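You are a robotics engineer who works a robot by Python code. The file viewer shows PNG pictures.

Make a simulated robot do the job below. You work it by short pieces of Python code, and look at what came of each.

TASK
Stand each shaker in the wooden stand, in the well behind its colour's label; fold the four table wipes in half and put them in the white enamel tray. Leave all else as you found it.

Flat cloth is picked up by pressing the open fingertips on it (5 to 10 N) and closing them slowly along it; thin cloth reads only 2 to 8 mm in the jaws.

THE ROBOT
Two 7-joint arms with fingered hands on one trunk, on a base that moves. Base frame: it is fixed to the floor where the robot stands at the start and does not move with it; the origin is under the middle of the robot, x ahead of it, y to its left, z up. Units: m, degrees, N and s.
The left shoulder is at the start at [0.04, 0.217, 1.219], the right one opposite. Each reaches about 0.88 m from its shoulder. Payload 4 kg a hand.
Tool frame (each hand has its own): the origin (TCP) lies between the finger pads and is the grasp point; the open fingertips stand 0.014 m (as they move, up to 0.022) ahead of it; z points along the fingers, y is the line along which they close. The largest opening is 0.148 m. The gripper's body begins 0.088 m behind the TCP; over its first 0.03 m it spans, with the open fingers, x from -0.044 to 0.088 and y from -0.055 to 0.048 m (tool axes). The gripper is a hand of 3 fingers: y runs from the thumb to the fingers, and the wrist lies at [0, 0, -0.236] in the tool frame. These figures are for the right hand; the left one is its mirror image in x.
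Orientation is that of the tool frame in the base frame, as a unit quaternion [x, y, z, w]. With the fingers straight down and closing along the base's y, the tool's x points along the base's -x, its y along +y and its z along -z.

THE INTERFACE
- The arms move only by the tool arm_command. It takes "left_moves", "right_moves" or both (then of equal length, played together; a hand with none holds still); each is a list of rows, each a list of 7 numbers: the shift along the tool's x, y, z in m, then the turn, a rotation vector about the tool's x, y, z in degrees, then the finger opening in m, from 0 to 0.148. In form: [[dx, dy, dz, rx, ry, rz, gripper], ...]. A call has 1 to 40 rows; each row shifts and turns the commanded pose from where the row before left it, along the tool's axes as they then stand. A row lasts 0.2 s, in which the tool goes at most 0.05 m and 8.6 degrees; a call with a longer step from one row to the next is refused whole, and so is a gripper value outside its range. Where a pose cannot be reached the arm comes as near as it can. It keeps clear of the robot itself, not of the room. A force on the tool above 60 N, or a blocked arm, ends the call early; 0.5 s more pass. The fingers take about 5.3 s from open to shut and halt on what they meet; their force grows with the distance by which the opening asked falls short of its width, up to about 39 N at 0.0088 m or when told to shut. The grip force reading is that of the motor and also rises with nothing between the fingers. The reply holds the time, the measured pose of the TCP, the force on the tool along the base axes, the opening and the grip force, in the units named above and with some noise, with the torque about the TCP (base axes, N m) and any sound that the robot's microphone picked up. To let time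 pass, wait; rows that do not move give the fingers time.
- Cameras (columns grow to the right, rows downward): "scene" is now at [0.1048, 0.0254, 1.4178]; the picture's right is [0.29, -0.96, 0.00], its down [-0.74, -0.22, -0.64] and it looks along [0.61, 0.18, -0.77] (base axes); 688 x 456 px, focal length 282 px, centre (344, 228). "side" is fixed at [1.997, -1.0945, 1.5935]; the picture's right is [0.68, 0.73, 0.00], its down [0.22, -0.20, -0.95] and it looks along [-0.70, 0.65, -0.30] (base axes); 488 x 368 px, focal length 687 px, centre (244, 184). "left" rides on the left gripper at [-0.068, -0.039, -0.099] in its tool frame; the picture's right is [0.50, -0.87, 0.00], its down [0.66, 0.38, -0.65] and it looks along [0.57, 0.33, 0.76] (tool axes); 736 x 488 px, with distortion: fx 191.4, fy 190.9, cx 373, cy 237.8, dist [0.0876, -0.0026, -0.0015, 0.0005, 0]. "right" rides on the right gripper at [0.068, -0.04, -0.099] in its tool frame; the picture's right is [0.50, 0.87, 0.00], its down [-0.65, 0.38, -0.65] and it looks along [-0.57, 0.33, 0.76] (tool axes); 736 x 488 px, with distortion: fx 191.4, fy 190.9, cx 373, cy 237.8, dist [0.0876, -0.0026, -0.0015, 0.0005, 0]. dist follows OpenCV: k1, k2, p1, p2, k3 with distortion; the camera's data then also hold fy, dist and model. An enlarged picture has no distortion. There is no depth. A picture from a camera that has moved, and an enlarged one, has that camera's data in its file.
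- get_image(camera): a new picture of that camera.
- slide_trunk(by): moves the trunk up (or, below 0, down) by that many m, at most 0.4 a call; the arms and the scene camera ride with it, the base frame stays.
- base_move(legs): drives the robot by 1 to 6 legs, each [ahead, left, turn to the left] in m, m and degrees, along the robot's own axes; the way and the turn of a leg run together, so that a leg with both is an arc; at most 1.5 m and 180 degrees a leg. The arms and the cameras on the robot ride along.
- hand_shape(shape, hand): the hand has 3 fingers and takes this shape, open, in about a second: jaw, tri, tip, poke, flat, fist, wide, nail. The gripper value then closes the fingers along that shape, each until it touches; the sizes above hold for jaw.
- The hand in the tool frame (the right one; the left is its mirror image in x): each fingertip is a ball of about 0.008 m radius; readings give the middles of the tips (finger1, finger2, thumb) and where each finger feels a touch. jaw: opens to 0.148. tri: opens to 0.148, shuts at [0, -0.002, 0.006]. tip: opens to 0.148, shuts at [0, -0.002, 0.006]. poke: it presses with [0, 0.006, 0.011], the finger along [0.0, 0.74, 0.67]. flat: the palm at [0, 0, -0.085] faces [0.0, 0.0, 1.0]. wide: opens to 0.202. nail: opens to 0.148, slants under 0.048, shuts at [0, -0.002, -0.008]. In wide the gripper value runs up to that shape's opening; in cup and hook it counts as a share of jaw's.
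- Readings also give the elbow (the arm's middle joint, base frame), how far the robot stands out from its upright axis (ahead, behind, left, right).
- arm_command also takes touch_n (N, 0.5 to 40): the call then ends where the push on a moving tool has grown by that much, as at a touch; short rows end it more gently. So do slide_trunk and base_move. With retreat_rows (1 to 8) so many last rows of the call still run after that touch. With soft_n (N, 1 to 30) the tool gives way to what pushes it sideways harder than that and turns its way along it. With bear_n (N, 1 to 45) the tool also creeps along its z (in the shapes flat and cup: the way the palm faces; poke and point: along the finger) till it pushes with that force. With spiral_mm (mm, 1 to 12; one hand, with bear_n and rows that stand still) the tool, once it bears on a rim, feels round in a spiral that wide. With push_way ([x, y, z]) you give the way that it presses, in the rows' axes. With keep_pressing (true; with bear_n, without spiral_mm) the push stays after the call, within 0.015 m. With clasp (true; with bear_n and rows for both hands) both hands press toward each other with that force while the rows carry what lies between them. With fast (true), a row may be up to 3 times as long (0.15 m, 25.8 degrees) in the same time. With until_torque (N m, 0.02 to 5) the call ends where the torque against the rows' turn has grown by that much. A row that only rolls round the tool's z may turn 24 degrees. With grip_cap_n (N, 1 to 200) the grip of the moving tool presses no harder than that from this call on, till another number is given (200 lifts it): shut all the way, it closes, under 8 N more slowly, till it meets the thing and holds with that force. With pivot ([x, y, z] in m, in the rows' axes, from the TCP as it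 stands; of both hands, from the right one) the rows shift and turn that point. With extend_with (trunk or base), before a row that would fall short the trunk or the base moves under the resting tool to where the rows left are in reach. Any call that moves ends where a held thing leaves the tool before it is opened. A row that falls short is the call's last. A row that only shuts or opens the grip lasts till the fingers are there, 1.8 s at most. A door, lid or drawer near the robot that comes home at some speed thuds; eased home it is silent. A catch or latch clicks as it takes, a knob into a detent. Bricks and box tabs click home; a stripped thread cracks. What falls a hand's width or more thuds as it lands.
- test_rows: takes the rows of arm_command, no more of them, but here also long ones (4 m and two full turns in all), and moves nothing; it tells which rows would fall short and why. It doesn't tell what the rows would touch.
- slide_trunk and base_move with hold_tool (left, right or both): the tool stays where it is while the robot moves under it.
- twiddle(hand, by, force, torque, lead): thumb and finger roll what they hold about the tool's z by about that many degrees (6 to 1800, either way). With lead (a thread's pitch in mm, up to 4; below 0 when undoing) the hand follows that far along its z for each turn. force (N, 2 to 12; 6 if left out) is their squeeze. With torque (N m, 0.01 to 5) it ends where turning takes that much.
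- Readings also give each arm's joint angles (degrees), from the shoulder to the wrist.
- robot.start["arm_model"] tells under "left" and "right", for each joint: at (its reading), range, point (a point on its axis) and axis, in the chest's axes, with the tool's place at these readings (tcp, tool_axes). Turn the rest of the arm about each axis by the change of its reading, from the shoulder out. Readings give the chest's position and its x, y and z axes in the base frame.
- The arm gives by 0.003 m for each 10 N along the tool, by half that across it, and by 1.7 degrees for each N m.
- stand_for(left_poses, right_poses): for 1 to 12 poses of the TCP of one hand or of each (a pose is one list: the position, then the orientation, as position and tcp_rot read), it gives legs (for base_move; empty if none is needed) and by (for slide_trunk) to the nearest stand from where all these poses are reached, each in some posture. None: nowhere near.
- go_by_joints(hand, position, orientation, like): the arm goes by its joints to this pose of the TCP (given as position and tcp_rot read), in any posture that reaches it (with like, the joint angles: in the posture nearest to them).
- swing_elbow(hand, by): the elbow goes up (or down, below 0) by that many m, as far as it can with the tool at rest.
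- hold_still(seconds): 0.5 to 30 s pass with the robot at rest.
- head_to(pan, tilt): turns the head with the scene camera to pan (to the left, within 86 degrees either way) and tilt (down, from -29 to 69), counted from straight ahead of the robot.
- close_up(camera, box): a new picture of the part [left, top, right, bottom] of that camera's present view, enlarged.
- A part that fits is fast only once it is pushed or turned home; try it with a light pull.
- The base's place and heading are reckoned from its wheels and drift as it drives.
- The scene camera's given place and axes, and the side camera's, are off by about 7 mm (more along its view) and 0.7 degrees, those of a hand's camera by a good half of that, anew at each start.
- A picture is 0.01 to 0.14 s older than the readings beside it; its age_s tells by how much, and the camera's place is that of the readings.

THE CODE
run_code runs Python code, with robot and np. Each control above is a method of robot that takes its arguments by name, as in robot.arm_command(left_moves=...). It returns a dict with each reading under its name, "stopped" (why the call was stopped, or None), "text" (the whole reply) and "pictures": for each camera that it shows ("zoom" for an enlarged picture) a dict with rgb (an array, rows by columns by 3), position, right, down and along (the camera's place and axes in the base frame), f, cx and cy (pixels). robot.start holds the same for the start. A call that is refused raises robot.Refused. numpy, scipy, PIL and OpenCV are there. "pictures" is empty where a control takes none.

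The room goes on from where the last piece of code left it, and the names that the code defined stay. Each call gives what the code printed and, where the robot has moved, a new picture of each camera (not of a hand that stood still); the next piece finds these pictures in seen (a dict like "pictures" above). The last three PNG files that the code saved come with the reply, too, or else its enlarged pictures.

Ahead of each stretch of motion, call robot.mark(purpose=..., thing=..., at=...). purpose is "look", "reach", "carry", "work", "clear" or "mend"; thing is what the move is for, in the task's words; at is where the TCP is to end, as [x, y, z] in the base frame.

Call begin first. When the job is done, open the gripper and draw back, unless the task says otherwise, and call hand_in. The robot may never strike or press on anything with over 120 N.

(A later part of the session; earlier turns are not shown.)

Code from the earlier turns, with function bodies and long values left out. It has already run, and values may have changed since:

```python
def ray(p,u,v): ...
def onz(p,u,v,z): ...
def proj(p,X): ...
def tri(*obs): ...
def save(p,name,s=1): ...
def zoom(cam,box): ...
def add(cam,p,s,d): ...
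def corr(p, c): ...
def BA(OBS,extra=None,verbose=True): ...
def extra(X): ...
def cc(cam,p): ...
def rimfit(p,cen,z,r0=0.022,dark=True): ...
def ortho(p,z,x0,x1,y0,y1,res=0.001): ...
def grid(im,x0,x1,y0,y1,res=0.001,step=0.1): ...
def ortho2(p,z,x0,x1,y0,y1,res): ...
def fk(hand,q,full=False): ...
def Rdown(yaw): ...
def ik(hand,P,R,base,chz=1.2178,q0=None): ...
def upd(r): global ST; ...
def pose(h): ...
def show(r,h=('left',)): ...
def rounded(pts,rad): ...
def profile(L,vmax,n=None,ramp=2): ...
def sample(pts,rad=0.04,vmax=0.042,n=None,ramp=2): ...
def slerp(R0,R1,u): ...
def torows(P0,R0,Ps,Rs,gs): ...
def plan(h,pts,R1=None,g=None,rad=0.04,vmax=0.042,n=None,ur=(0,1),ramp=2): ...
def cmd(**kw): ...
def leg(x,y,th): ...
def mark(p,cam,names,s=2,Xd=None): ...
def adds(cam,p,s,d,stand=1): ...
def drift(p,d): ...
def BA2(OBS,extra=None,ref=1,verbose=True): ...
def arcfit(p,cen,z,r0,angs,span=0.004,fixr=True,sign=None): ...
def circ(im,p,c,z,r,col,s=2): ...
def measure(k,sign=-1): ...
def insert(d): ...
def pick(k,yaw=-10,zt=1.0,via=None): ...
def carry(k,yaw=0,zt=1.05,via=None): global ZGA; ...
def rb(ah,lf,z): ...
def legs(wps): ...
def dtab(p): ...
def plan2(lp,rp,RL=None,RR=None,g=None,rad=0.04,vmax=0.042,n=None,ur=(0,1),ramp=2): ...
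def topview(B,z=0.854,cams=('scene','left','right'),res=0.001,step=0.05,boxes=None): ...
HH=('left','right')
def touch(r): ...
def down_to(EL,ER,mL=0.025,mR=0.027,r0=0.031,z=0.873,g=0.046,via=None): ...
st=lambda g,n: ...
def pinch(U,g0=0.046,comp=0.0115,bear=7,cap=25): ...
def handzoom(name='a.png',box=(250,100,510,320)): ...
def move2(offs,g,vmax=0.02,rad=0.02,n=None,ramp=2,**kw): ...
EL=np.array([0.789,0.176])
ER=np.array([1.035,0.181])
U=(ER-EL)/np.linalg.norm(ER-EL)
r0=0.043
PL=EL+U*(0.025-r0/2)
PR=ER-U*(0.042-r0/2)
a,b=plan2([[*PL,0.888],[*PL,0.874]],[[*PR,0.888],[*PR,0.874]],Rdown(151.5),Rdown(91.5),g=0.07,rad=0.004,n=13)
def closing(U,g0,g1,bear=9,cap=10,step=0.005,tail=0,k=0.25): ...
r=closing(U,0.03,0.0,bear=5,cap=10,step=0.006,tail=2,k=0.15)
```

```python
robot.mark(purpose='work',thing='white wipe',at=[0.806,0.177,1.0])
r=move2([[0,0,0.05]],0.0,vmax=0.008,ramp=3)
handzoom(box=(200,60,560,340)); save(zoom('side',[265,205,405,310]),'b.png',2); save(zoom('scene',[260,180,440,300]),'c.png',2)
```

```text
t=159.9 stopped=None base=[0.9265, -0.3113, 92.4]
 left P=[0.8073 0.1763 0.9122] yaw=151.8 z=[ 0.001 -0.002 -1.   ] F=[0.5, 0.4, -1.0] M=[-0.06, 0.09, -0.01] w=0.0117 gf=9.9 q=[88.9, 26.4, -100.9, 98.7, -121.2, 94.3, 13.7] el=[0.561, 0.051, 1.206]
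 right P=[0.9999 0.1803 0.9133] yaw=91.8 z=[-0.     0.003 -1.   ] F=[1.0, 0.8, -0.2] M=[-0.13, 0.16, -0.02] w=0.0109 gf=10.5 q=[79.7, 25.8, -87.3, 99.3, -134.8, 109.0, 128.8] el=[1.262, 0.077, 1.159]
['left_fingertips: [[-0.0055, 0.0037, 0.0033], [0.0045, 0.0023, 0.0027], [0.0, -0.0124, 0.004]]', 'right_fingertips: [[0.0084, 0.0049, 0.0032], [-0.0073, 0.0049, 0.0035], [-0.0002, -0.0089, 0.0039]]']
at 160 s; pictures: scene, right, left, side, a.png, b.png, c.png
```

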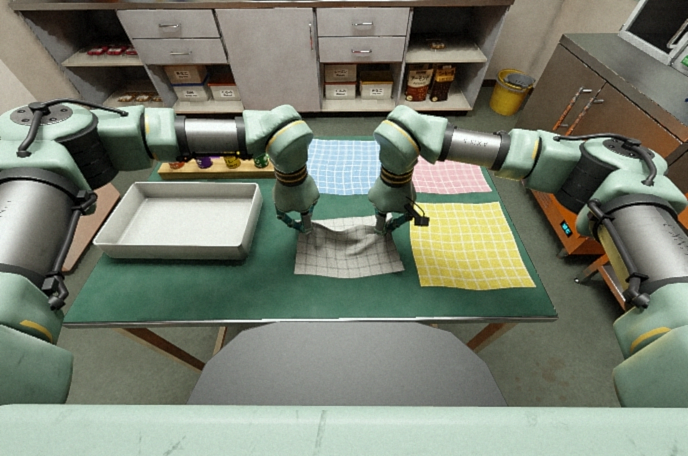

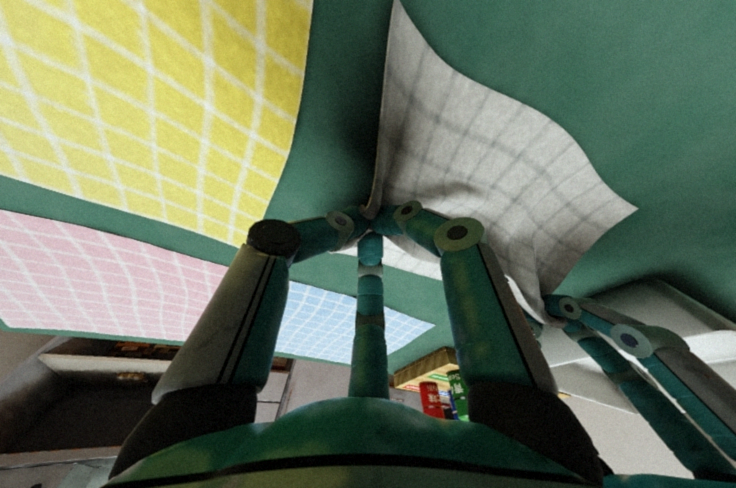

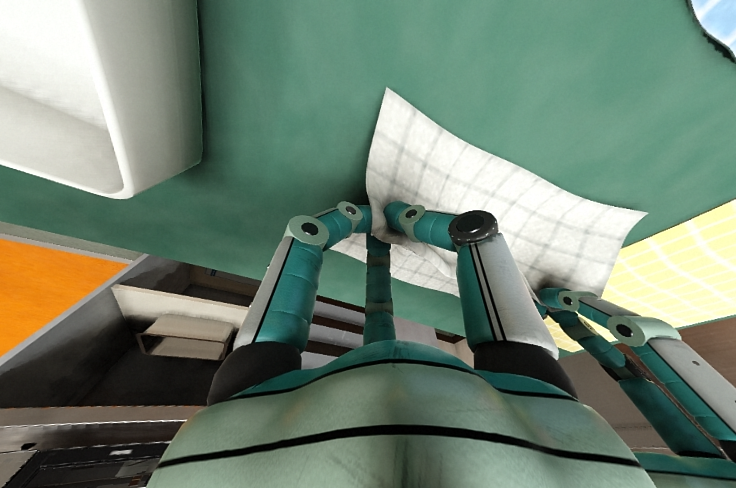

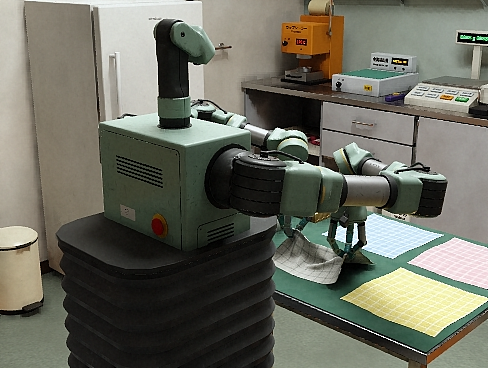

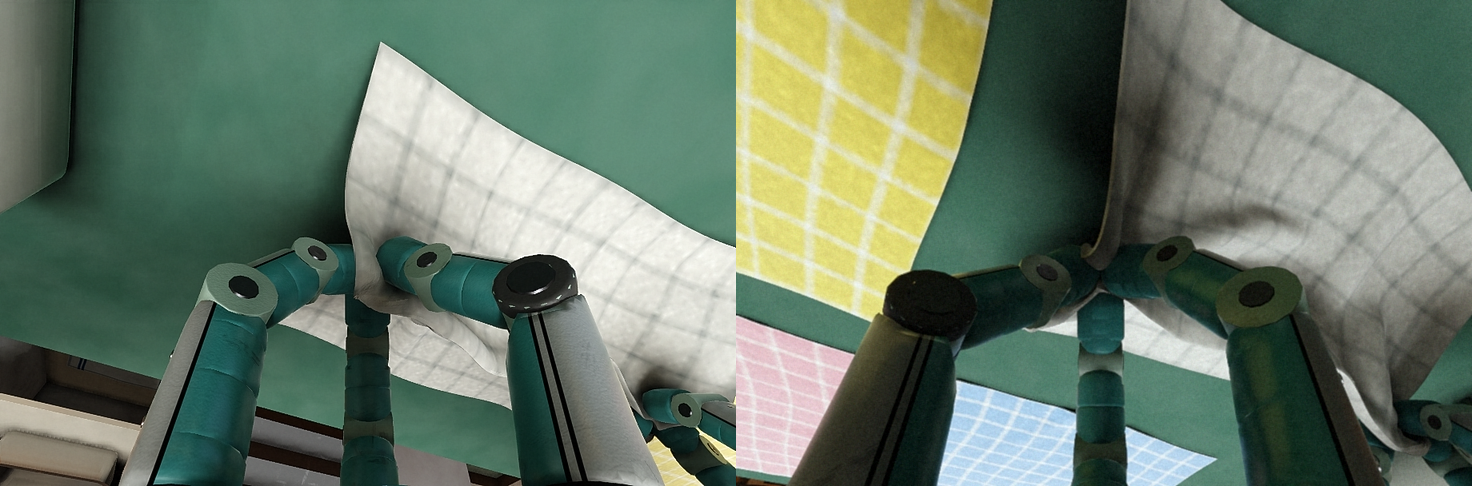

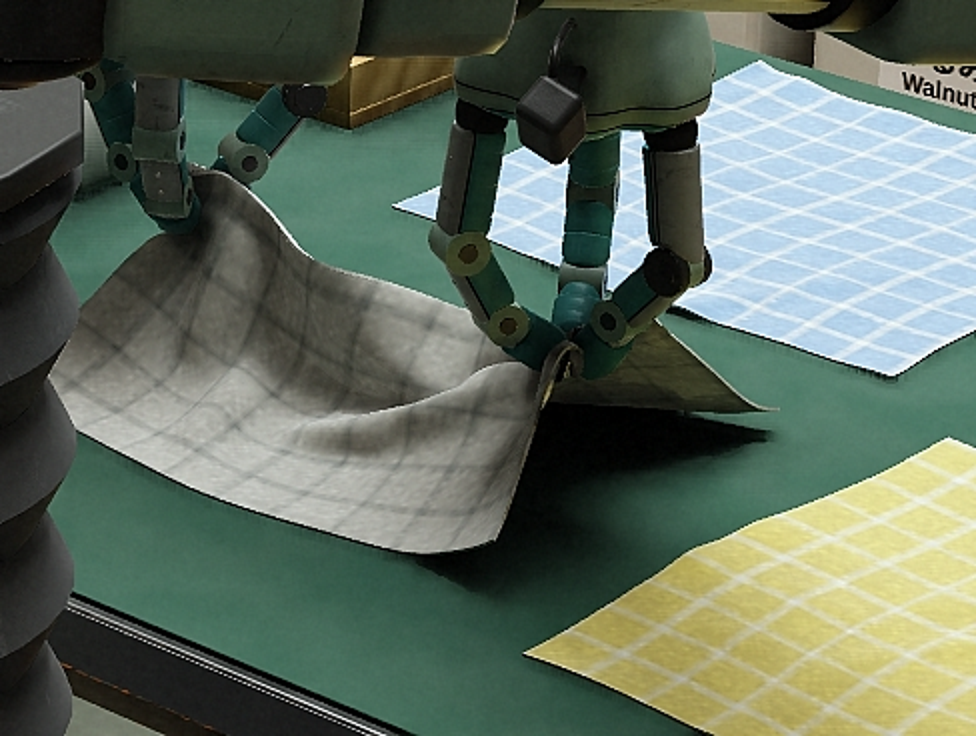

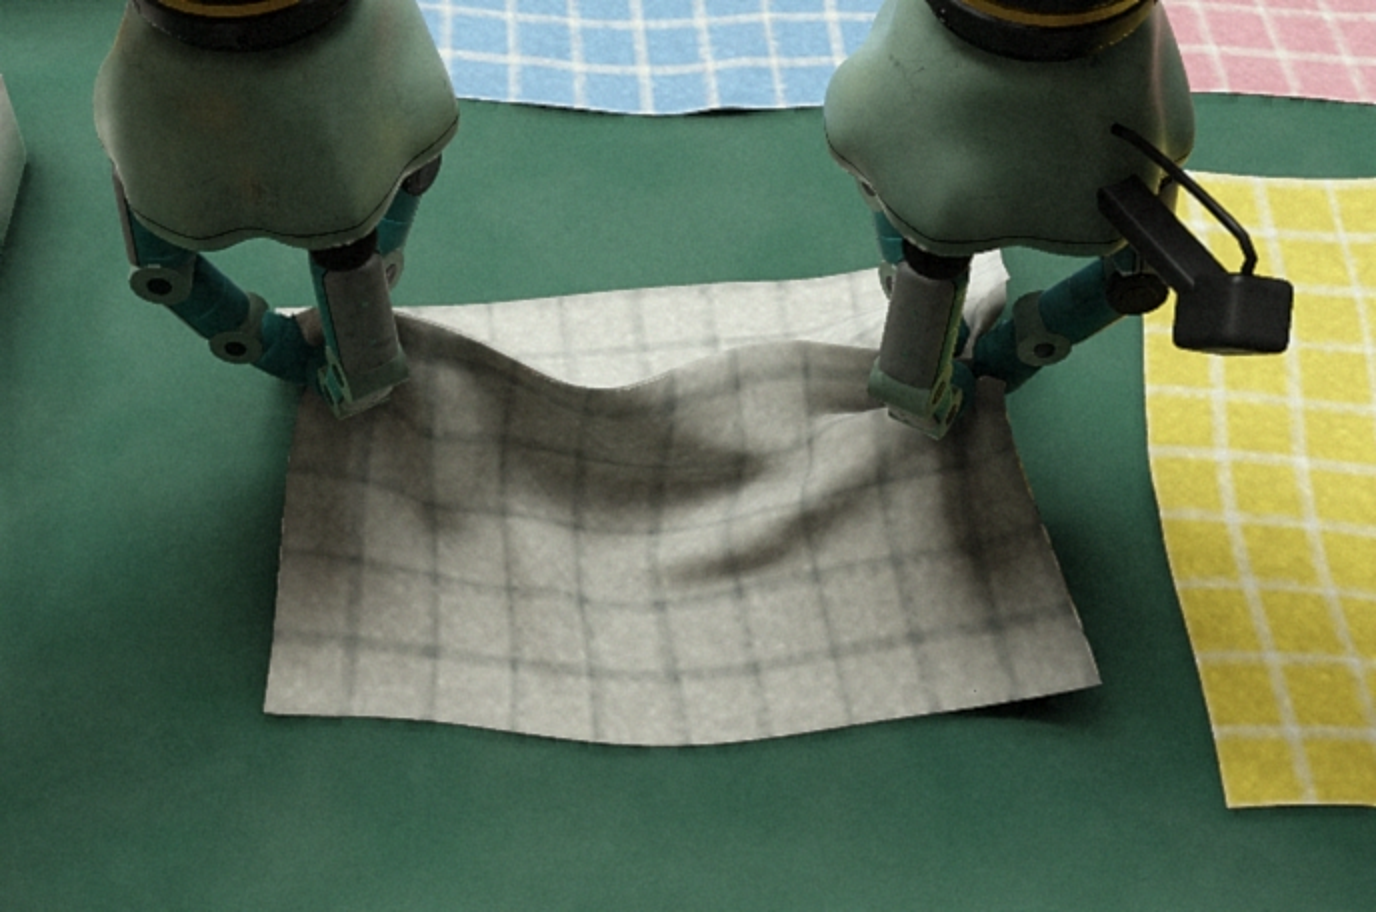

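```python
PLc,_=pose('left');PRc,_=pose('right'); U3=np.r_[U,0]
a,b=plan2([PLc-U3*0.006+[0,-0.002,0.125]],[PRc+U3*0.006+[0,0.002,0.125]],None,None,g=0.0,vmax=0.02,ramp=3)
r=cmd(left_moves=a,right_moves=b); show(r,HH); touch(r)
handzoom(box=(200,60,560,340)); save(zoom('side',[255,175,405,295]),'b.png',2); save(zoom('scene',[260,150,440,280]),'c.png',2)
```

```text
t=162.4 stopped=None base=[0.9265, -0.3113, 92.4]
 left P=[0.801  0.1741 1.0379] yaw=151.8 z=[ 0.001 -0.002 -1.   ] F=[0.7, 0.5, -0.9] M=[-0.06, 0.09, -0.01] w=0.0117 gf=9.8 q=[102.5, 27.9, -97.4, 100.1, -112.4, 104.7, 7.5] el=[0.553, 0.04, 1.287]
 right P=[1.0063 0.1823 1.0391] yaw=91.8 z=[-0.     0.003 -1.   ] F=[0.2, 0.5, -0.4] M=[-0.08, 0.08, -0.02] w=0.0109 gf=9.9 q=[93.7, 26.6, -84.2, 99.6, -126.4, 119.4, 123.4] el=[1.266, 0.079, 1.243]
['left_fingertips: [[-0.0055, 0.0037, 0.0033], [0.0045, 0.0023, 0.0027], [0.0, -0.0124, 0.004]]', 'right_fingertips: [[0.0084, 0.0049, 0.0032], [-0.0073, 0.0049, 0.0035], [-0.0002, -0.0089, 0.0039]]']
at 164 s; pictures: scene, right, left, side, a.png, b.png, c.png
```

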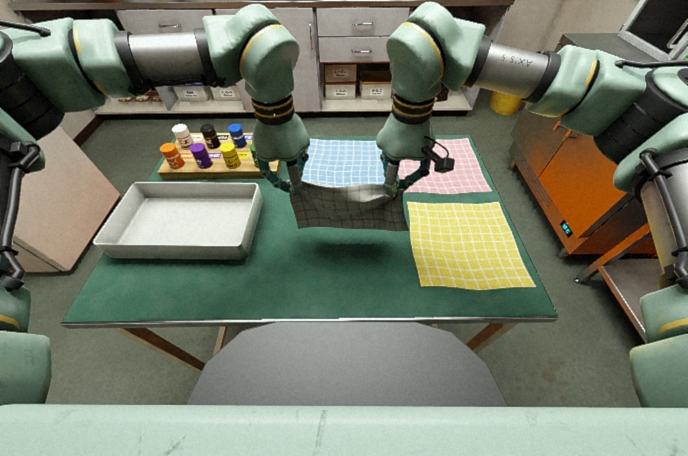

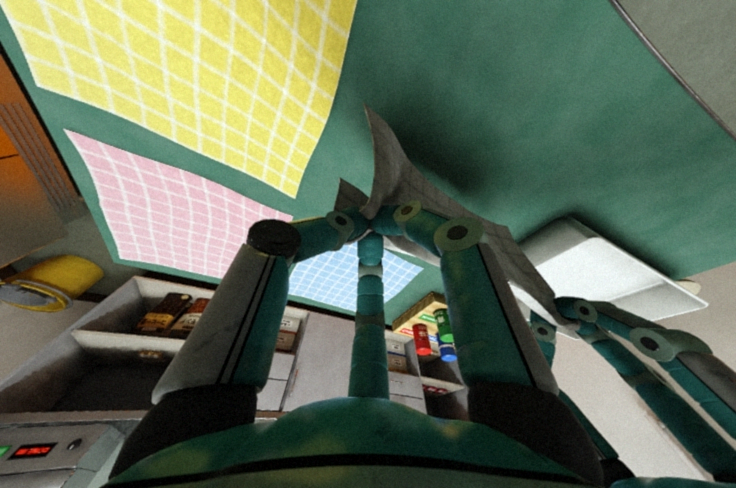

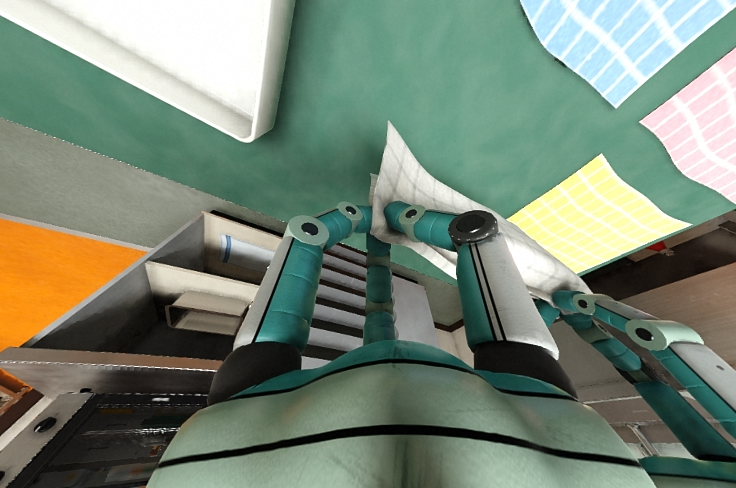

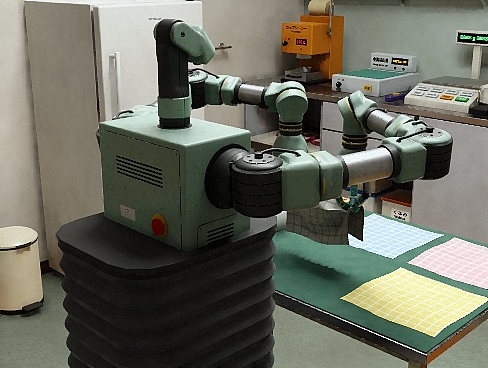

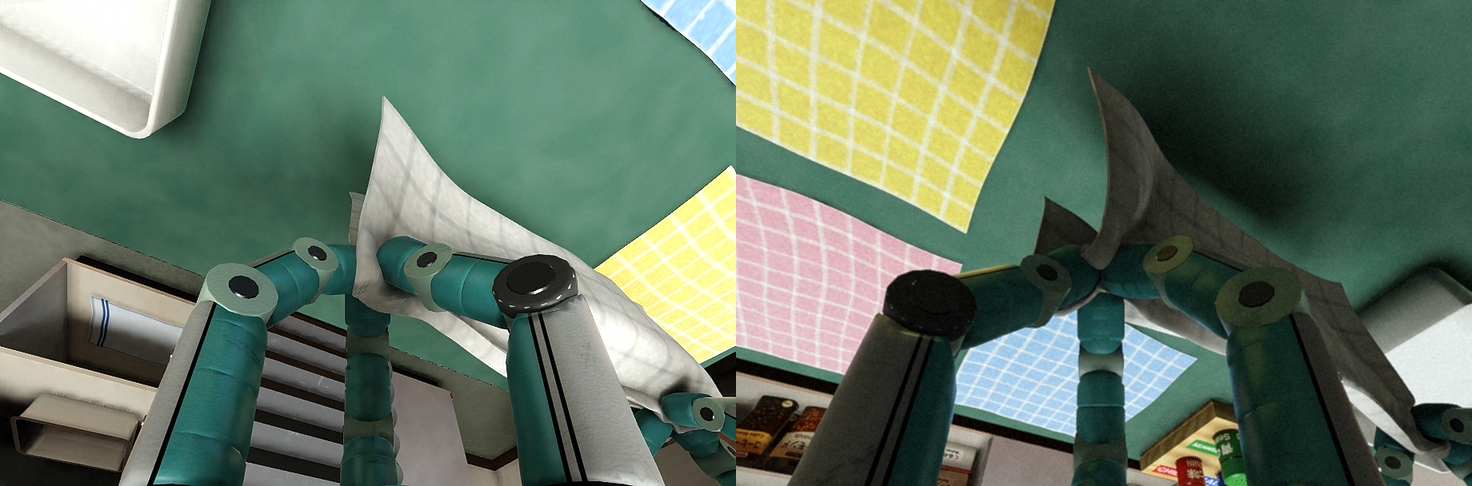

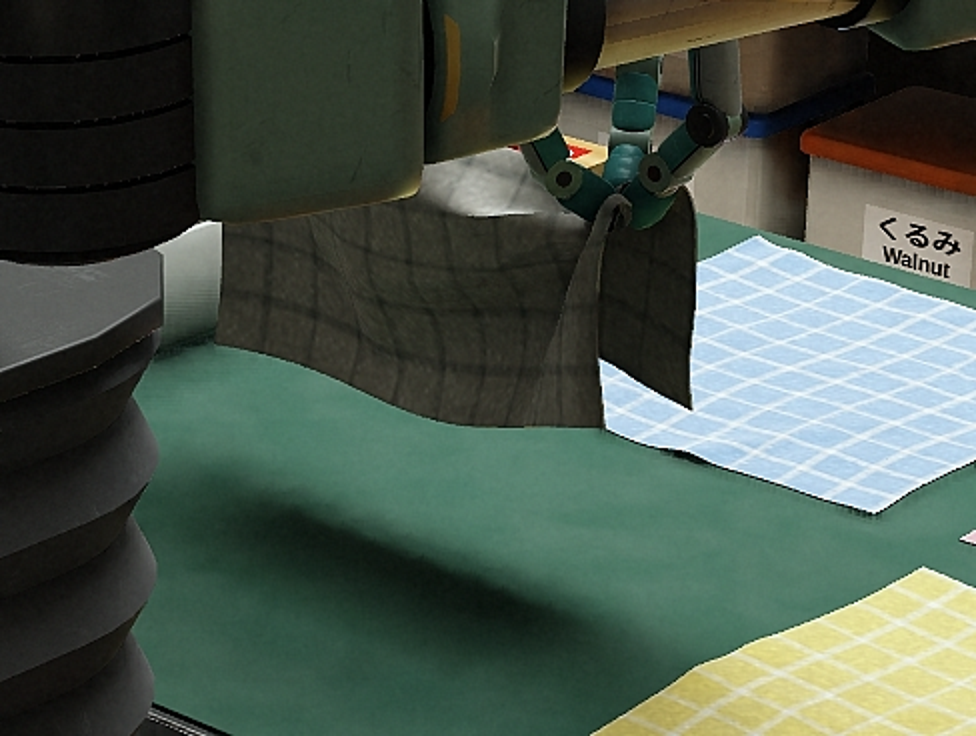

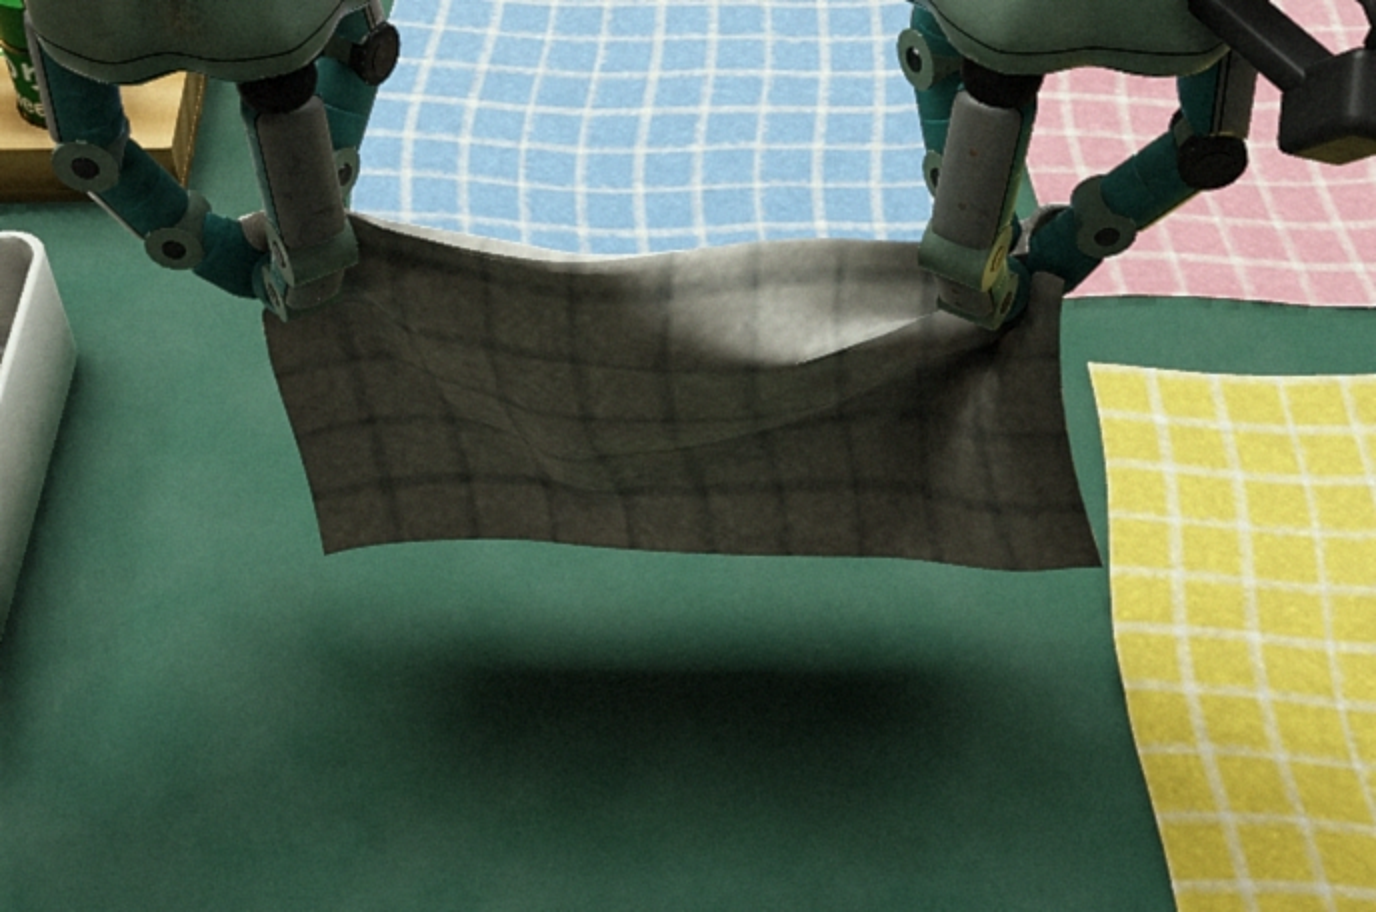

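```python
sd=cc('side',zoom('side',[255,175,405,295])); sc=cc('scene',zoom('scene',[260,150,440,280])); rr=cc('right',seen['right']); ll=cc('left',seen['left'])
print('nearR',tri((sc,1101/2,567/2),(rr,365,106)),tri((sd,302,214),(rr,365,106)))
print('farR',tri((sd,691/2,409/2),(rr,341,178)))
print('nearL',tri((sc,325/2,553/2),(ll,371,174)))
o,d=ray(ll,388,121); print('farL',[o+d*(z-o[2])/d[2] for z in (0.95,0.94,0.93)])
save(topview((0.3,0.75,0.0,0.4),z=0.912,cams=('scene','left'),res=0.0008),'a.png')
```

```text
nearR (array([1.0396, 0.1388, 0.9587]), [0.0016, 0.0016]) (array([1.037 , 0.1394, 0.9541]), [0.0011, 0.0011])
farR (array([1.0282, 0.2063, 0.9411]), [0.0007, 0.0007])
nearL (array([0.8031, 0.1627, 0.9192]), [0.0015, 0.0015])
farL [array([0.784, 0.219, 0.95 ]), array([0.7855, 0.2178, 0.94  ]), array([0.787 , 0.2166, 0.93  ])]
at 164 s; pictures: a.png
```

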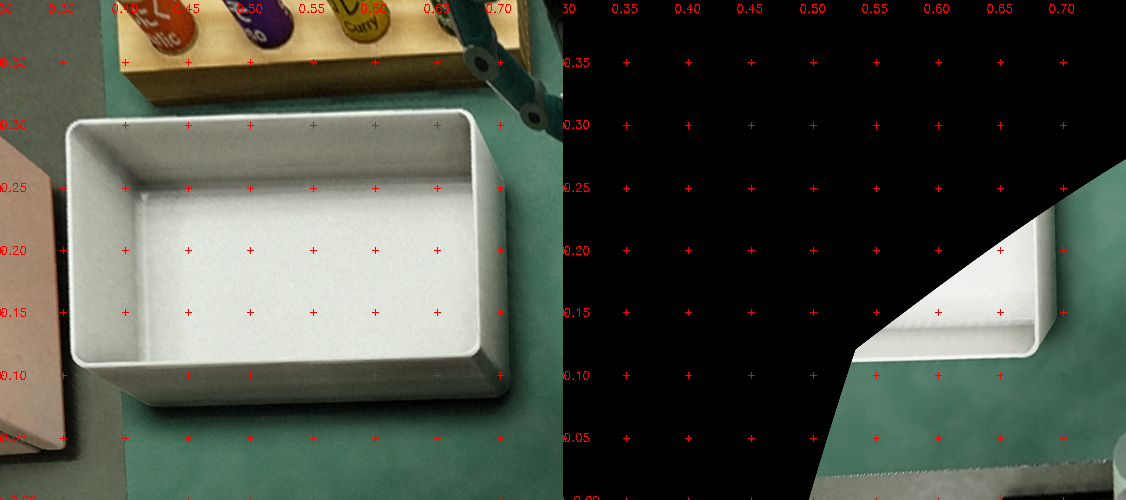

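```python
robot.mark(purpose='carry',thing='white wipe',at=[0.41,0.25,0.908])
r=move2([[0.005,-0.115,-0.045]],0.0,vmax=0.022,ramp=3)
if not r['stopped']:
    r=upd(robot.base_move(legs=[[0,0.398,0]])); show(r,HH)
save(topview((0.3,0.75,-0.05,0.35),z=0.912,cams=('scene','left','right'),res=0.0009),'a.png')
save(zoom('side',[130,140,300,280]),'b.png',2); save(zoom('scene',[250,170,440,330]),'c.png',2)
```

```text
t=166.0 stopped=None base=[0.9265, -0.3113, 92.4]
 left P=[0.8054 0.0587 0.9929] yaw=151.8 z=[ 0.002 -0.    -1.   ] F=[0.0, 0.5, -0.6] M=[-0.08, -0.03, 0.01] w=0.0117 gf=9.8 q=[96.7, 32.3, -95.5, 126.9, -118.8, 102.6, 31.6] el=[0.528, 0.032, 1.253]
 right P=[1.0109 0.0668 0.9941] yaw=91.8 z=[-0.     0.003 -1.   ] F=[0.4, 0.5, 0.1] M=[-0.08, 0.13, 0.01] w=0.0109 gf=10.6 q=[85.5, 30.2, -81.4, 126.4, -131.0, 120.4, 145.3] el=[1.288, 0.071, 1.196]
['left_fingertips: [[-0.0055, 0.0037, 0.0033], [0.0045, 0.0023, 0.0027], [0.0, -0.0124, 0.004]]', 'right_fingertips: [[0.0084, 0.0049, 0.0032], [-0.0073, 0.0049, 0.0035], [-0.0002, -0.0089, 0.0039]]']
t=169.0 stopped=None base=[0.5331, -0.3344, 92.6]
 left P=[0.4072 0.0398 0.993 ] yaw=152.1 z=[-0.    -0.002 -1.   ] F=[-0.1, 0.7, -0.7] M=[-0.12, -0.07, 0.01] w=0.0117 gf=9.8 q=[96.7, 32.3, -95.5, 126.9, -118.7, 102.6, 31.6] el=[0.128, 0.012, 1.253]
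 right P=[0.6127 0.0492 0.9938] yaw=92.3 z=[-0.003 -0.    -1.   ] F=[0.3, 0.7, -0.2] M=[-0.11, 0.09, 0.0] w=0.0109 gf=9.9 q=[85.4, 30.3, -81.4, 126.4, -130.9, 120.4, 145.2] el=[0.888, 0.055, 1.196]
at 169 s; pictures: scene, right, left, side, a.png, b.png, c.png
```

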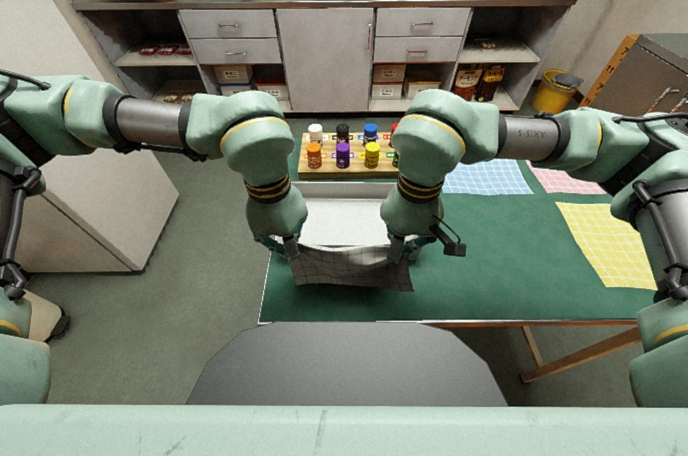

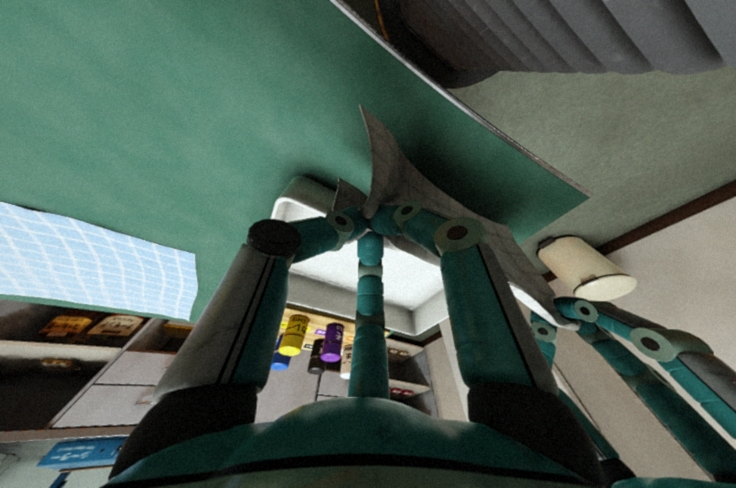

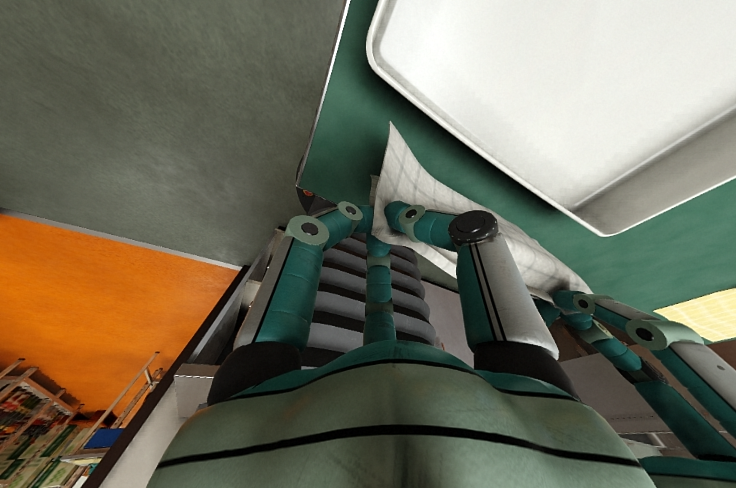

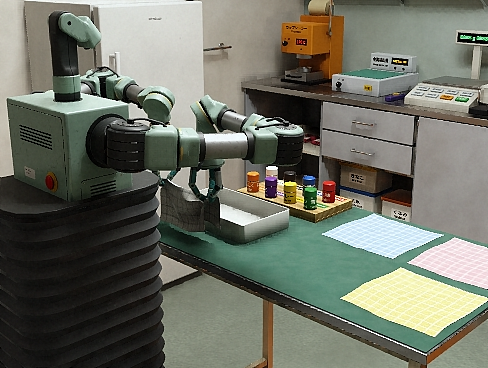

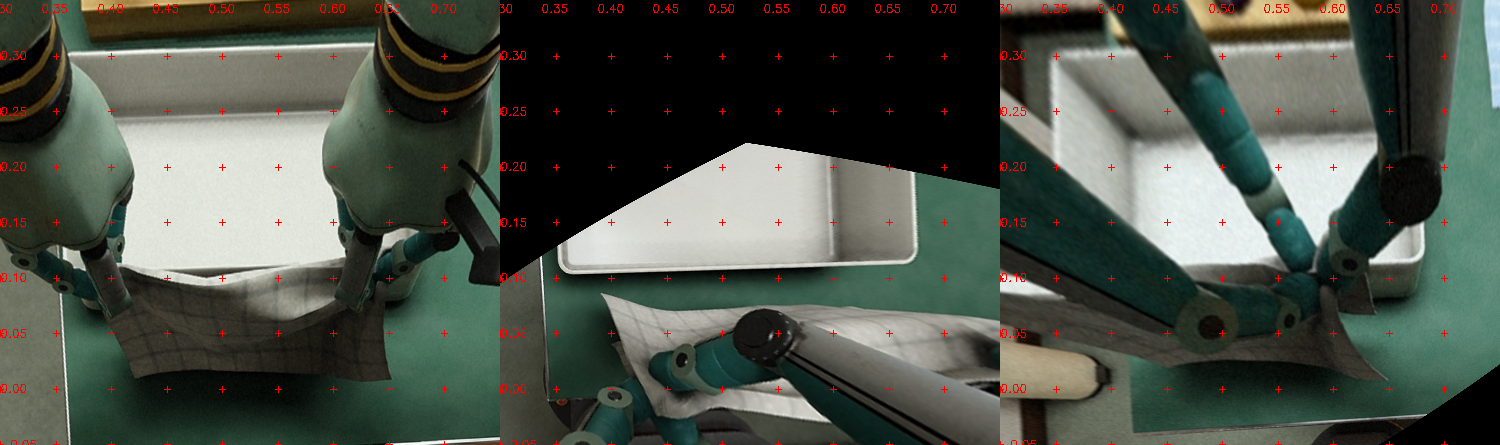

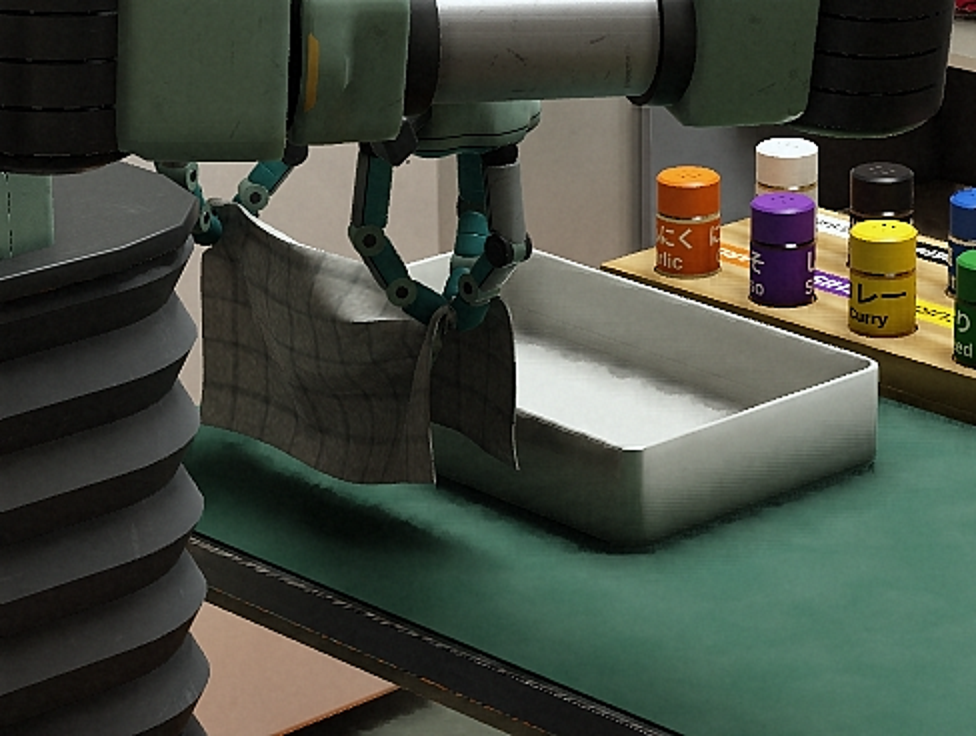

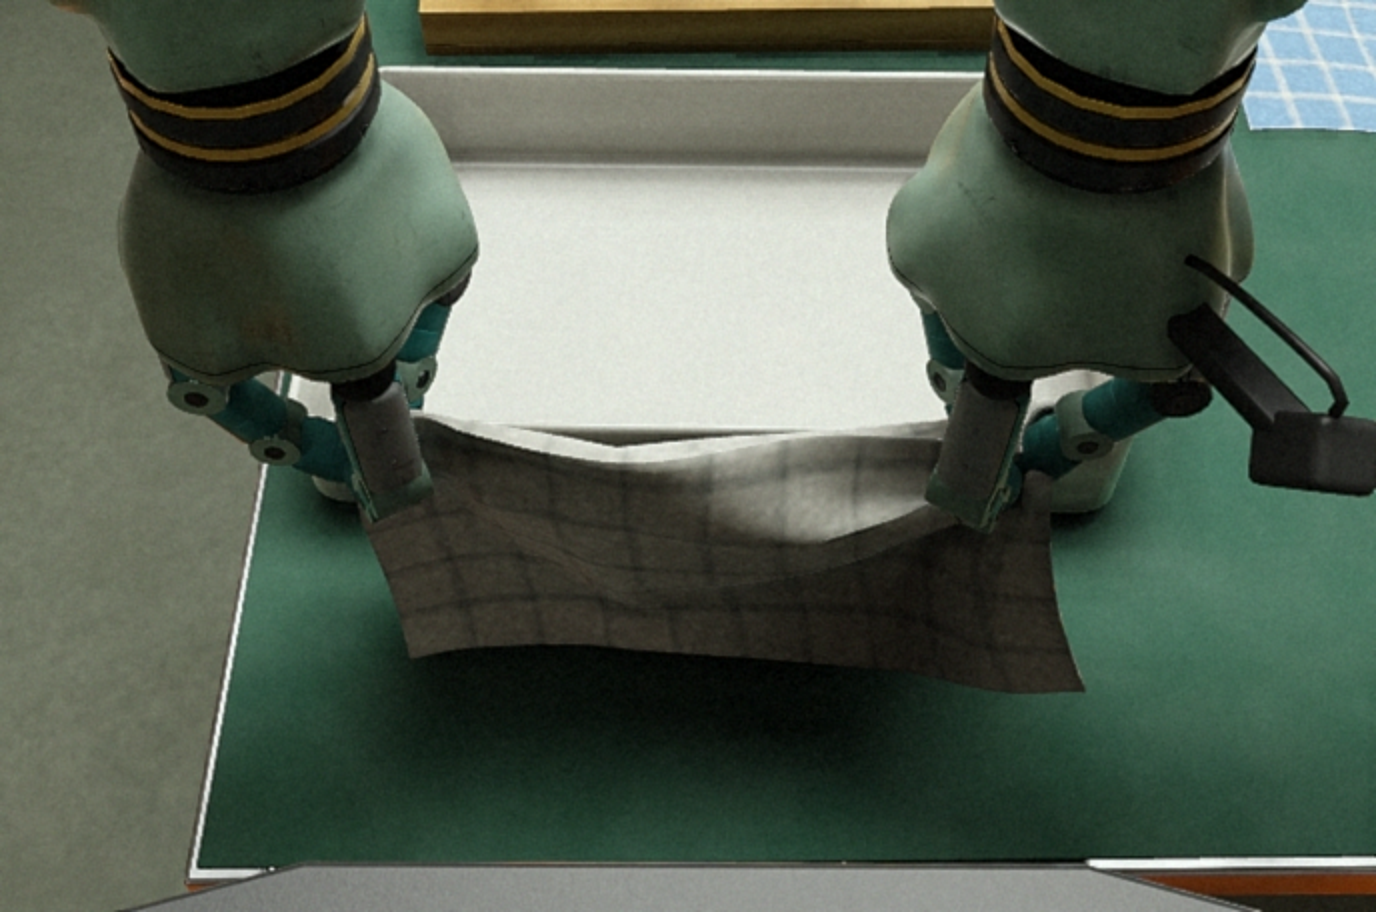

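```python
def lay(mids,ang,g=0.0,vmax=0.018,half=None,**kw):
    PLc,_=pose('left');PRc,_=pose('right'); hw=half or np.linalg.norm((PRc-PLc)[:2])/2
    u=np.array([np.cos(np.radians(ang)),np.sin(np.radians(ang)),0])
    a,b=plan2([np.array(m)-u*hw for m in mids],[np.array(m)+u*hw for m in mids],Rdown(ang+150),Rdown(ang+90),g=g,rad=0.03,vmax=vmax,ramp=2)
    r=cmd(left_moves=a,right_moves=b,**kw); show(r,HH); touch(r); return r
r=lay([(0.513,0.075,0.966),(0.513,0.125,0.953),(0.512,0.185,0.94),(0.511,0.225,0.925),(0.510,0.250,0.910)],1.8)
handzoom(box=(180,20,580,360)); save(zoom('side',[150,160,310,270]),'b.png',2); save(zoom('scene',[255,150,435,280]),'c.png',2)
```

```text
t=172.9 stopped=None base=[0.5329, -0.3343, 92.6]
 left P=[0.4055 0.247  0.9094] yaw=152.0 z=[ 0.     0.002 -1.   ] F=[0.3, 0.9, -0.9] M=[-0.14, 0.02, 0.01] w=0.0117 gf=10.2 q=[88.9, 18.2, -101.8, 73.0, -115.5, 93.0, -3.7] el=[0.21, 0.049, 1.205]
 right P=[0.6115 0.2533 0.91  ] yaw=91.7 z=[-0.     0.003 -1.   ] F=[0.9, 0.1, 0.6] M=[-0.02, 0.17, 0.0] w=0.0109 gf=10.3 q=[81.7, 20.6, -88.1, 75.1, -130.8, 104.9, 112.6] el=[0.829, 0.071, 1.168]
['left_fingertips: [[-0.0055, 0.0037, 0.0033], [0.0045, 0.0023, 0.0027], [0.0, -0.0124, 0.004]]', 'right_fingertips: [[0.0084, 0.0049, 0.0032], [-0.0073, 0.0049, 0.0035], [-0.0002, -0.0089, 0.0039]]']
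at 173 s; pictures: scene, right, left, side, a.png, b.png, c.png
```

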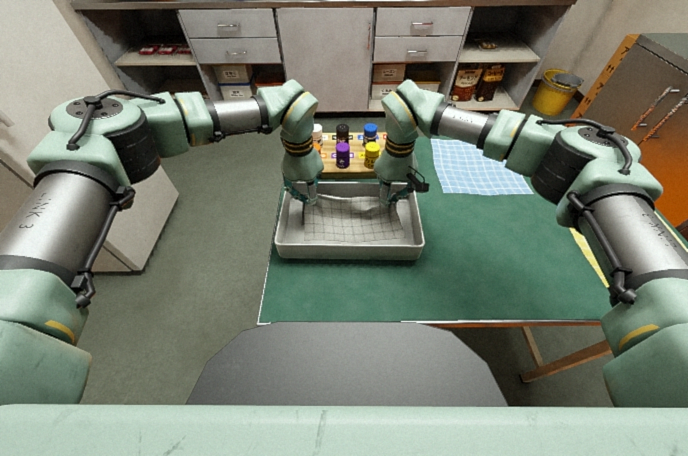

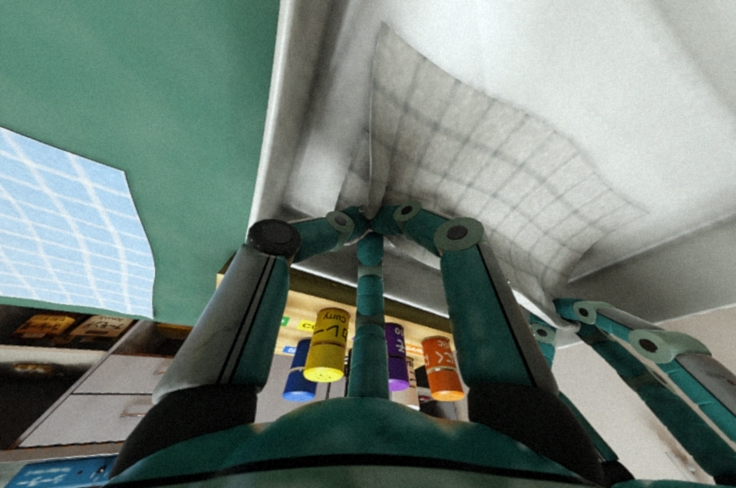

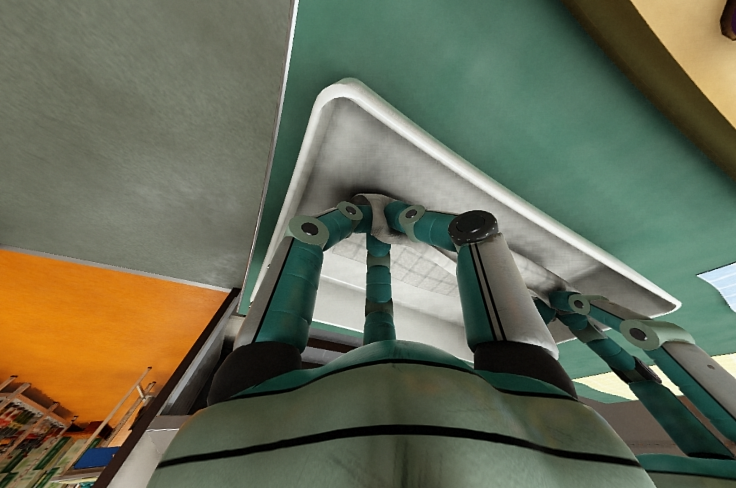

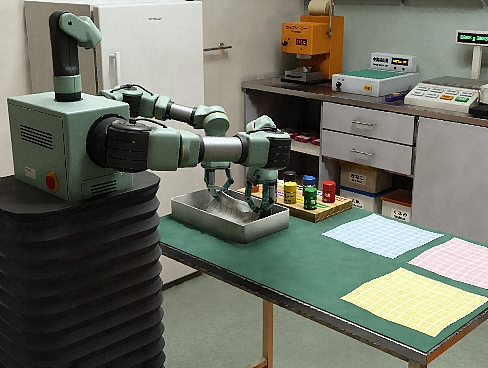

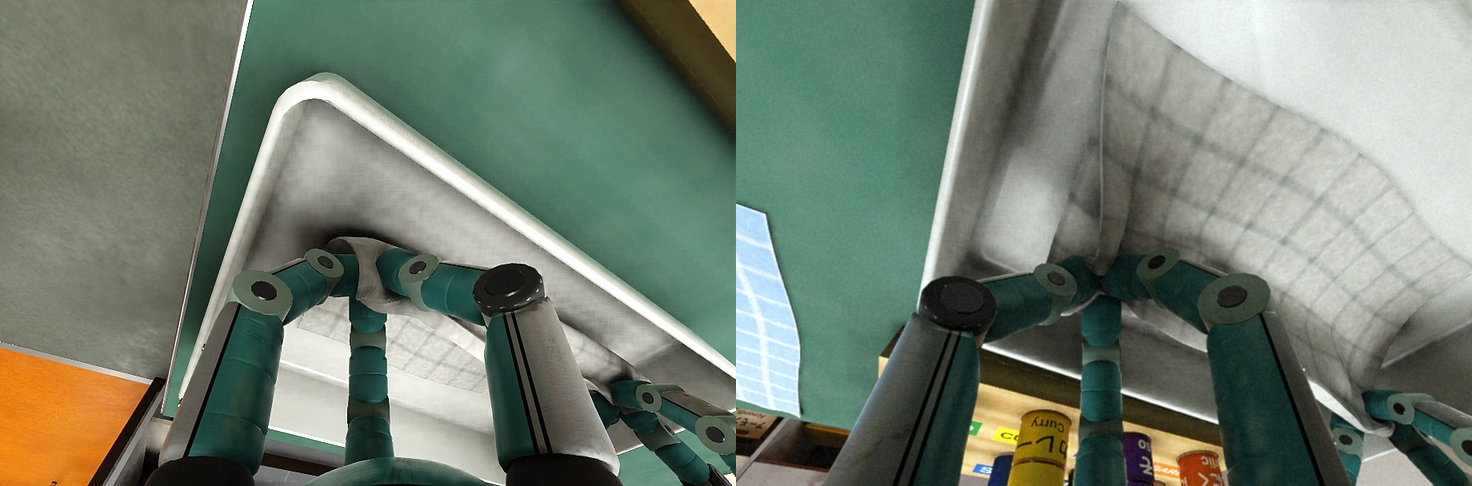

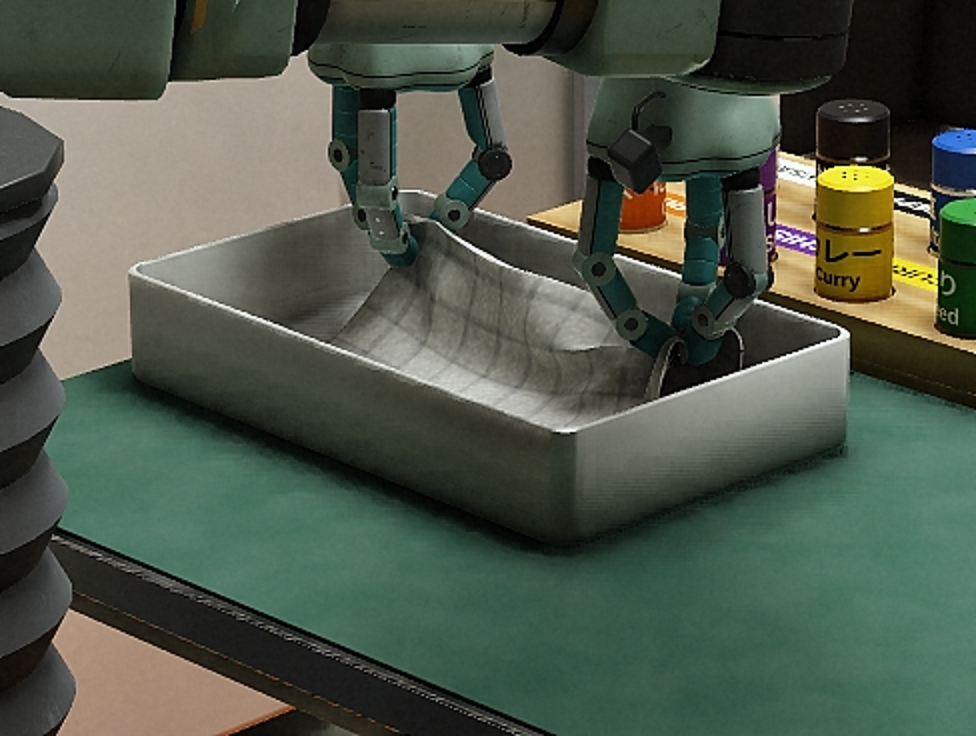

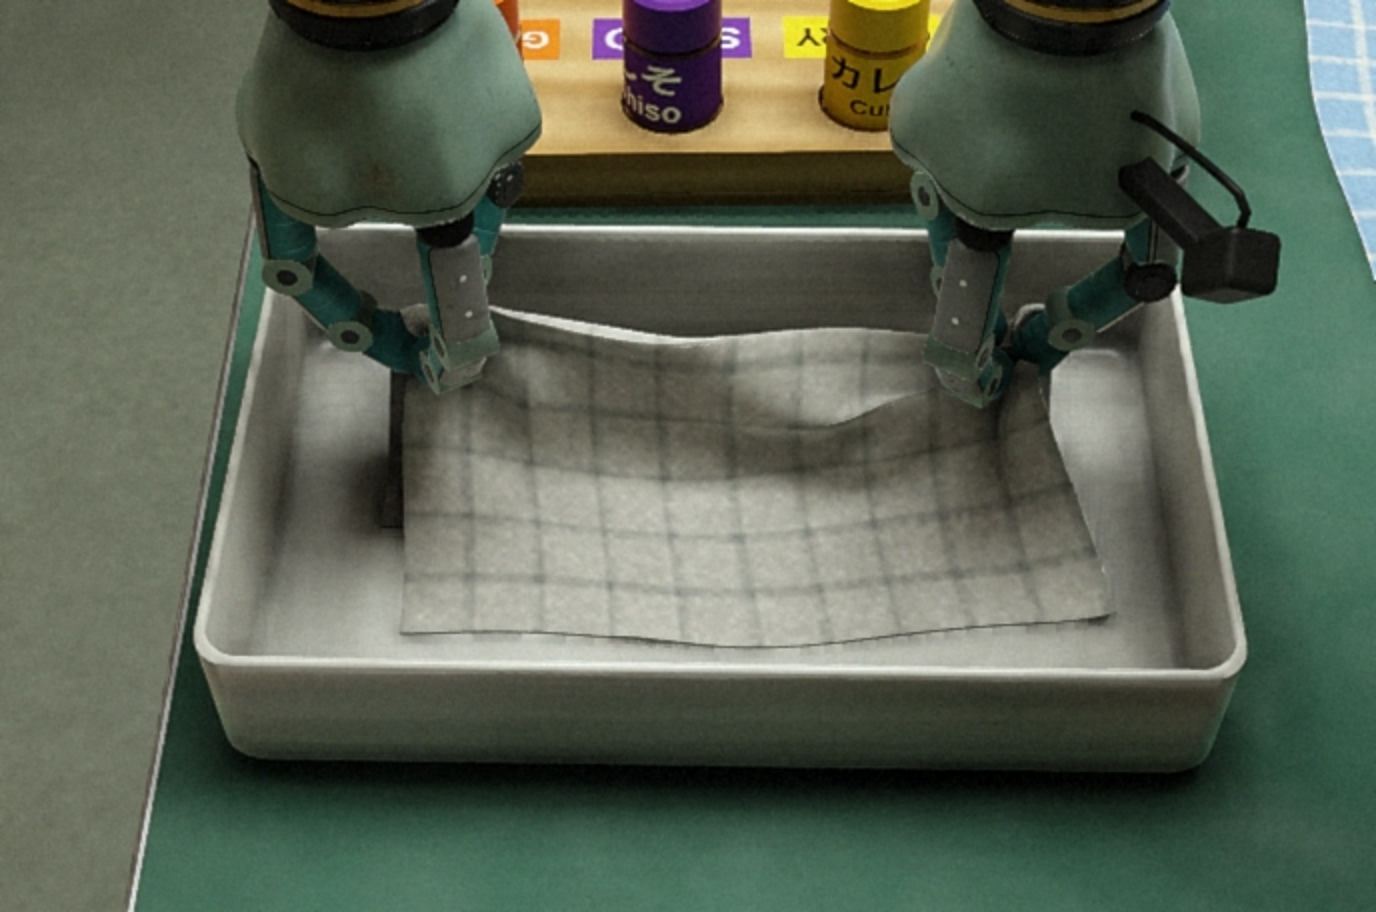

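```python
sc=cc('scene',zoom('scene',[255,150,435,280]))
for n,uv in dict(botL=(382,527),topL=(402,632),topM=(760,647),topR=(1112,615)).items(): print(n,onz(sc,uv[0]/2,uv[1]/2,0.858))
save(zoom('right',[290,0,480,230]),'a.png',2); save(zoom('left',[290,170,470,320]),'b.png',2)
save(topview((0.33,0.72,0.08,0.33),z=0.858,cams=('scene','right'),res=0.0005),'c.png')
```

```text
botL [0.3944 0.2032 0.858 ]
topL [0.408  0.1573 0.858 ]
topM [0.5322 0.1572 0.858 ]
topR [0.6545 0.1769 0.858 ]
at 173 s; pictures: a.png, b.png, c.png
```

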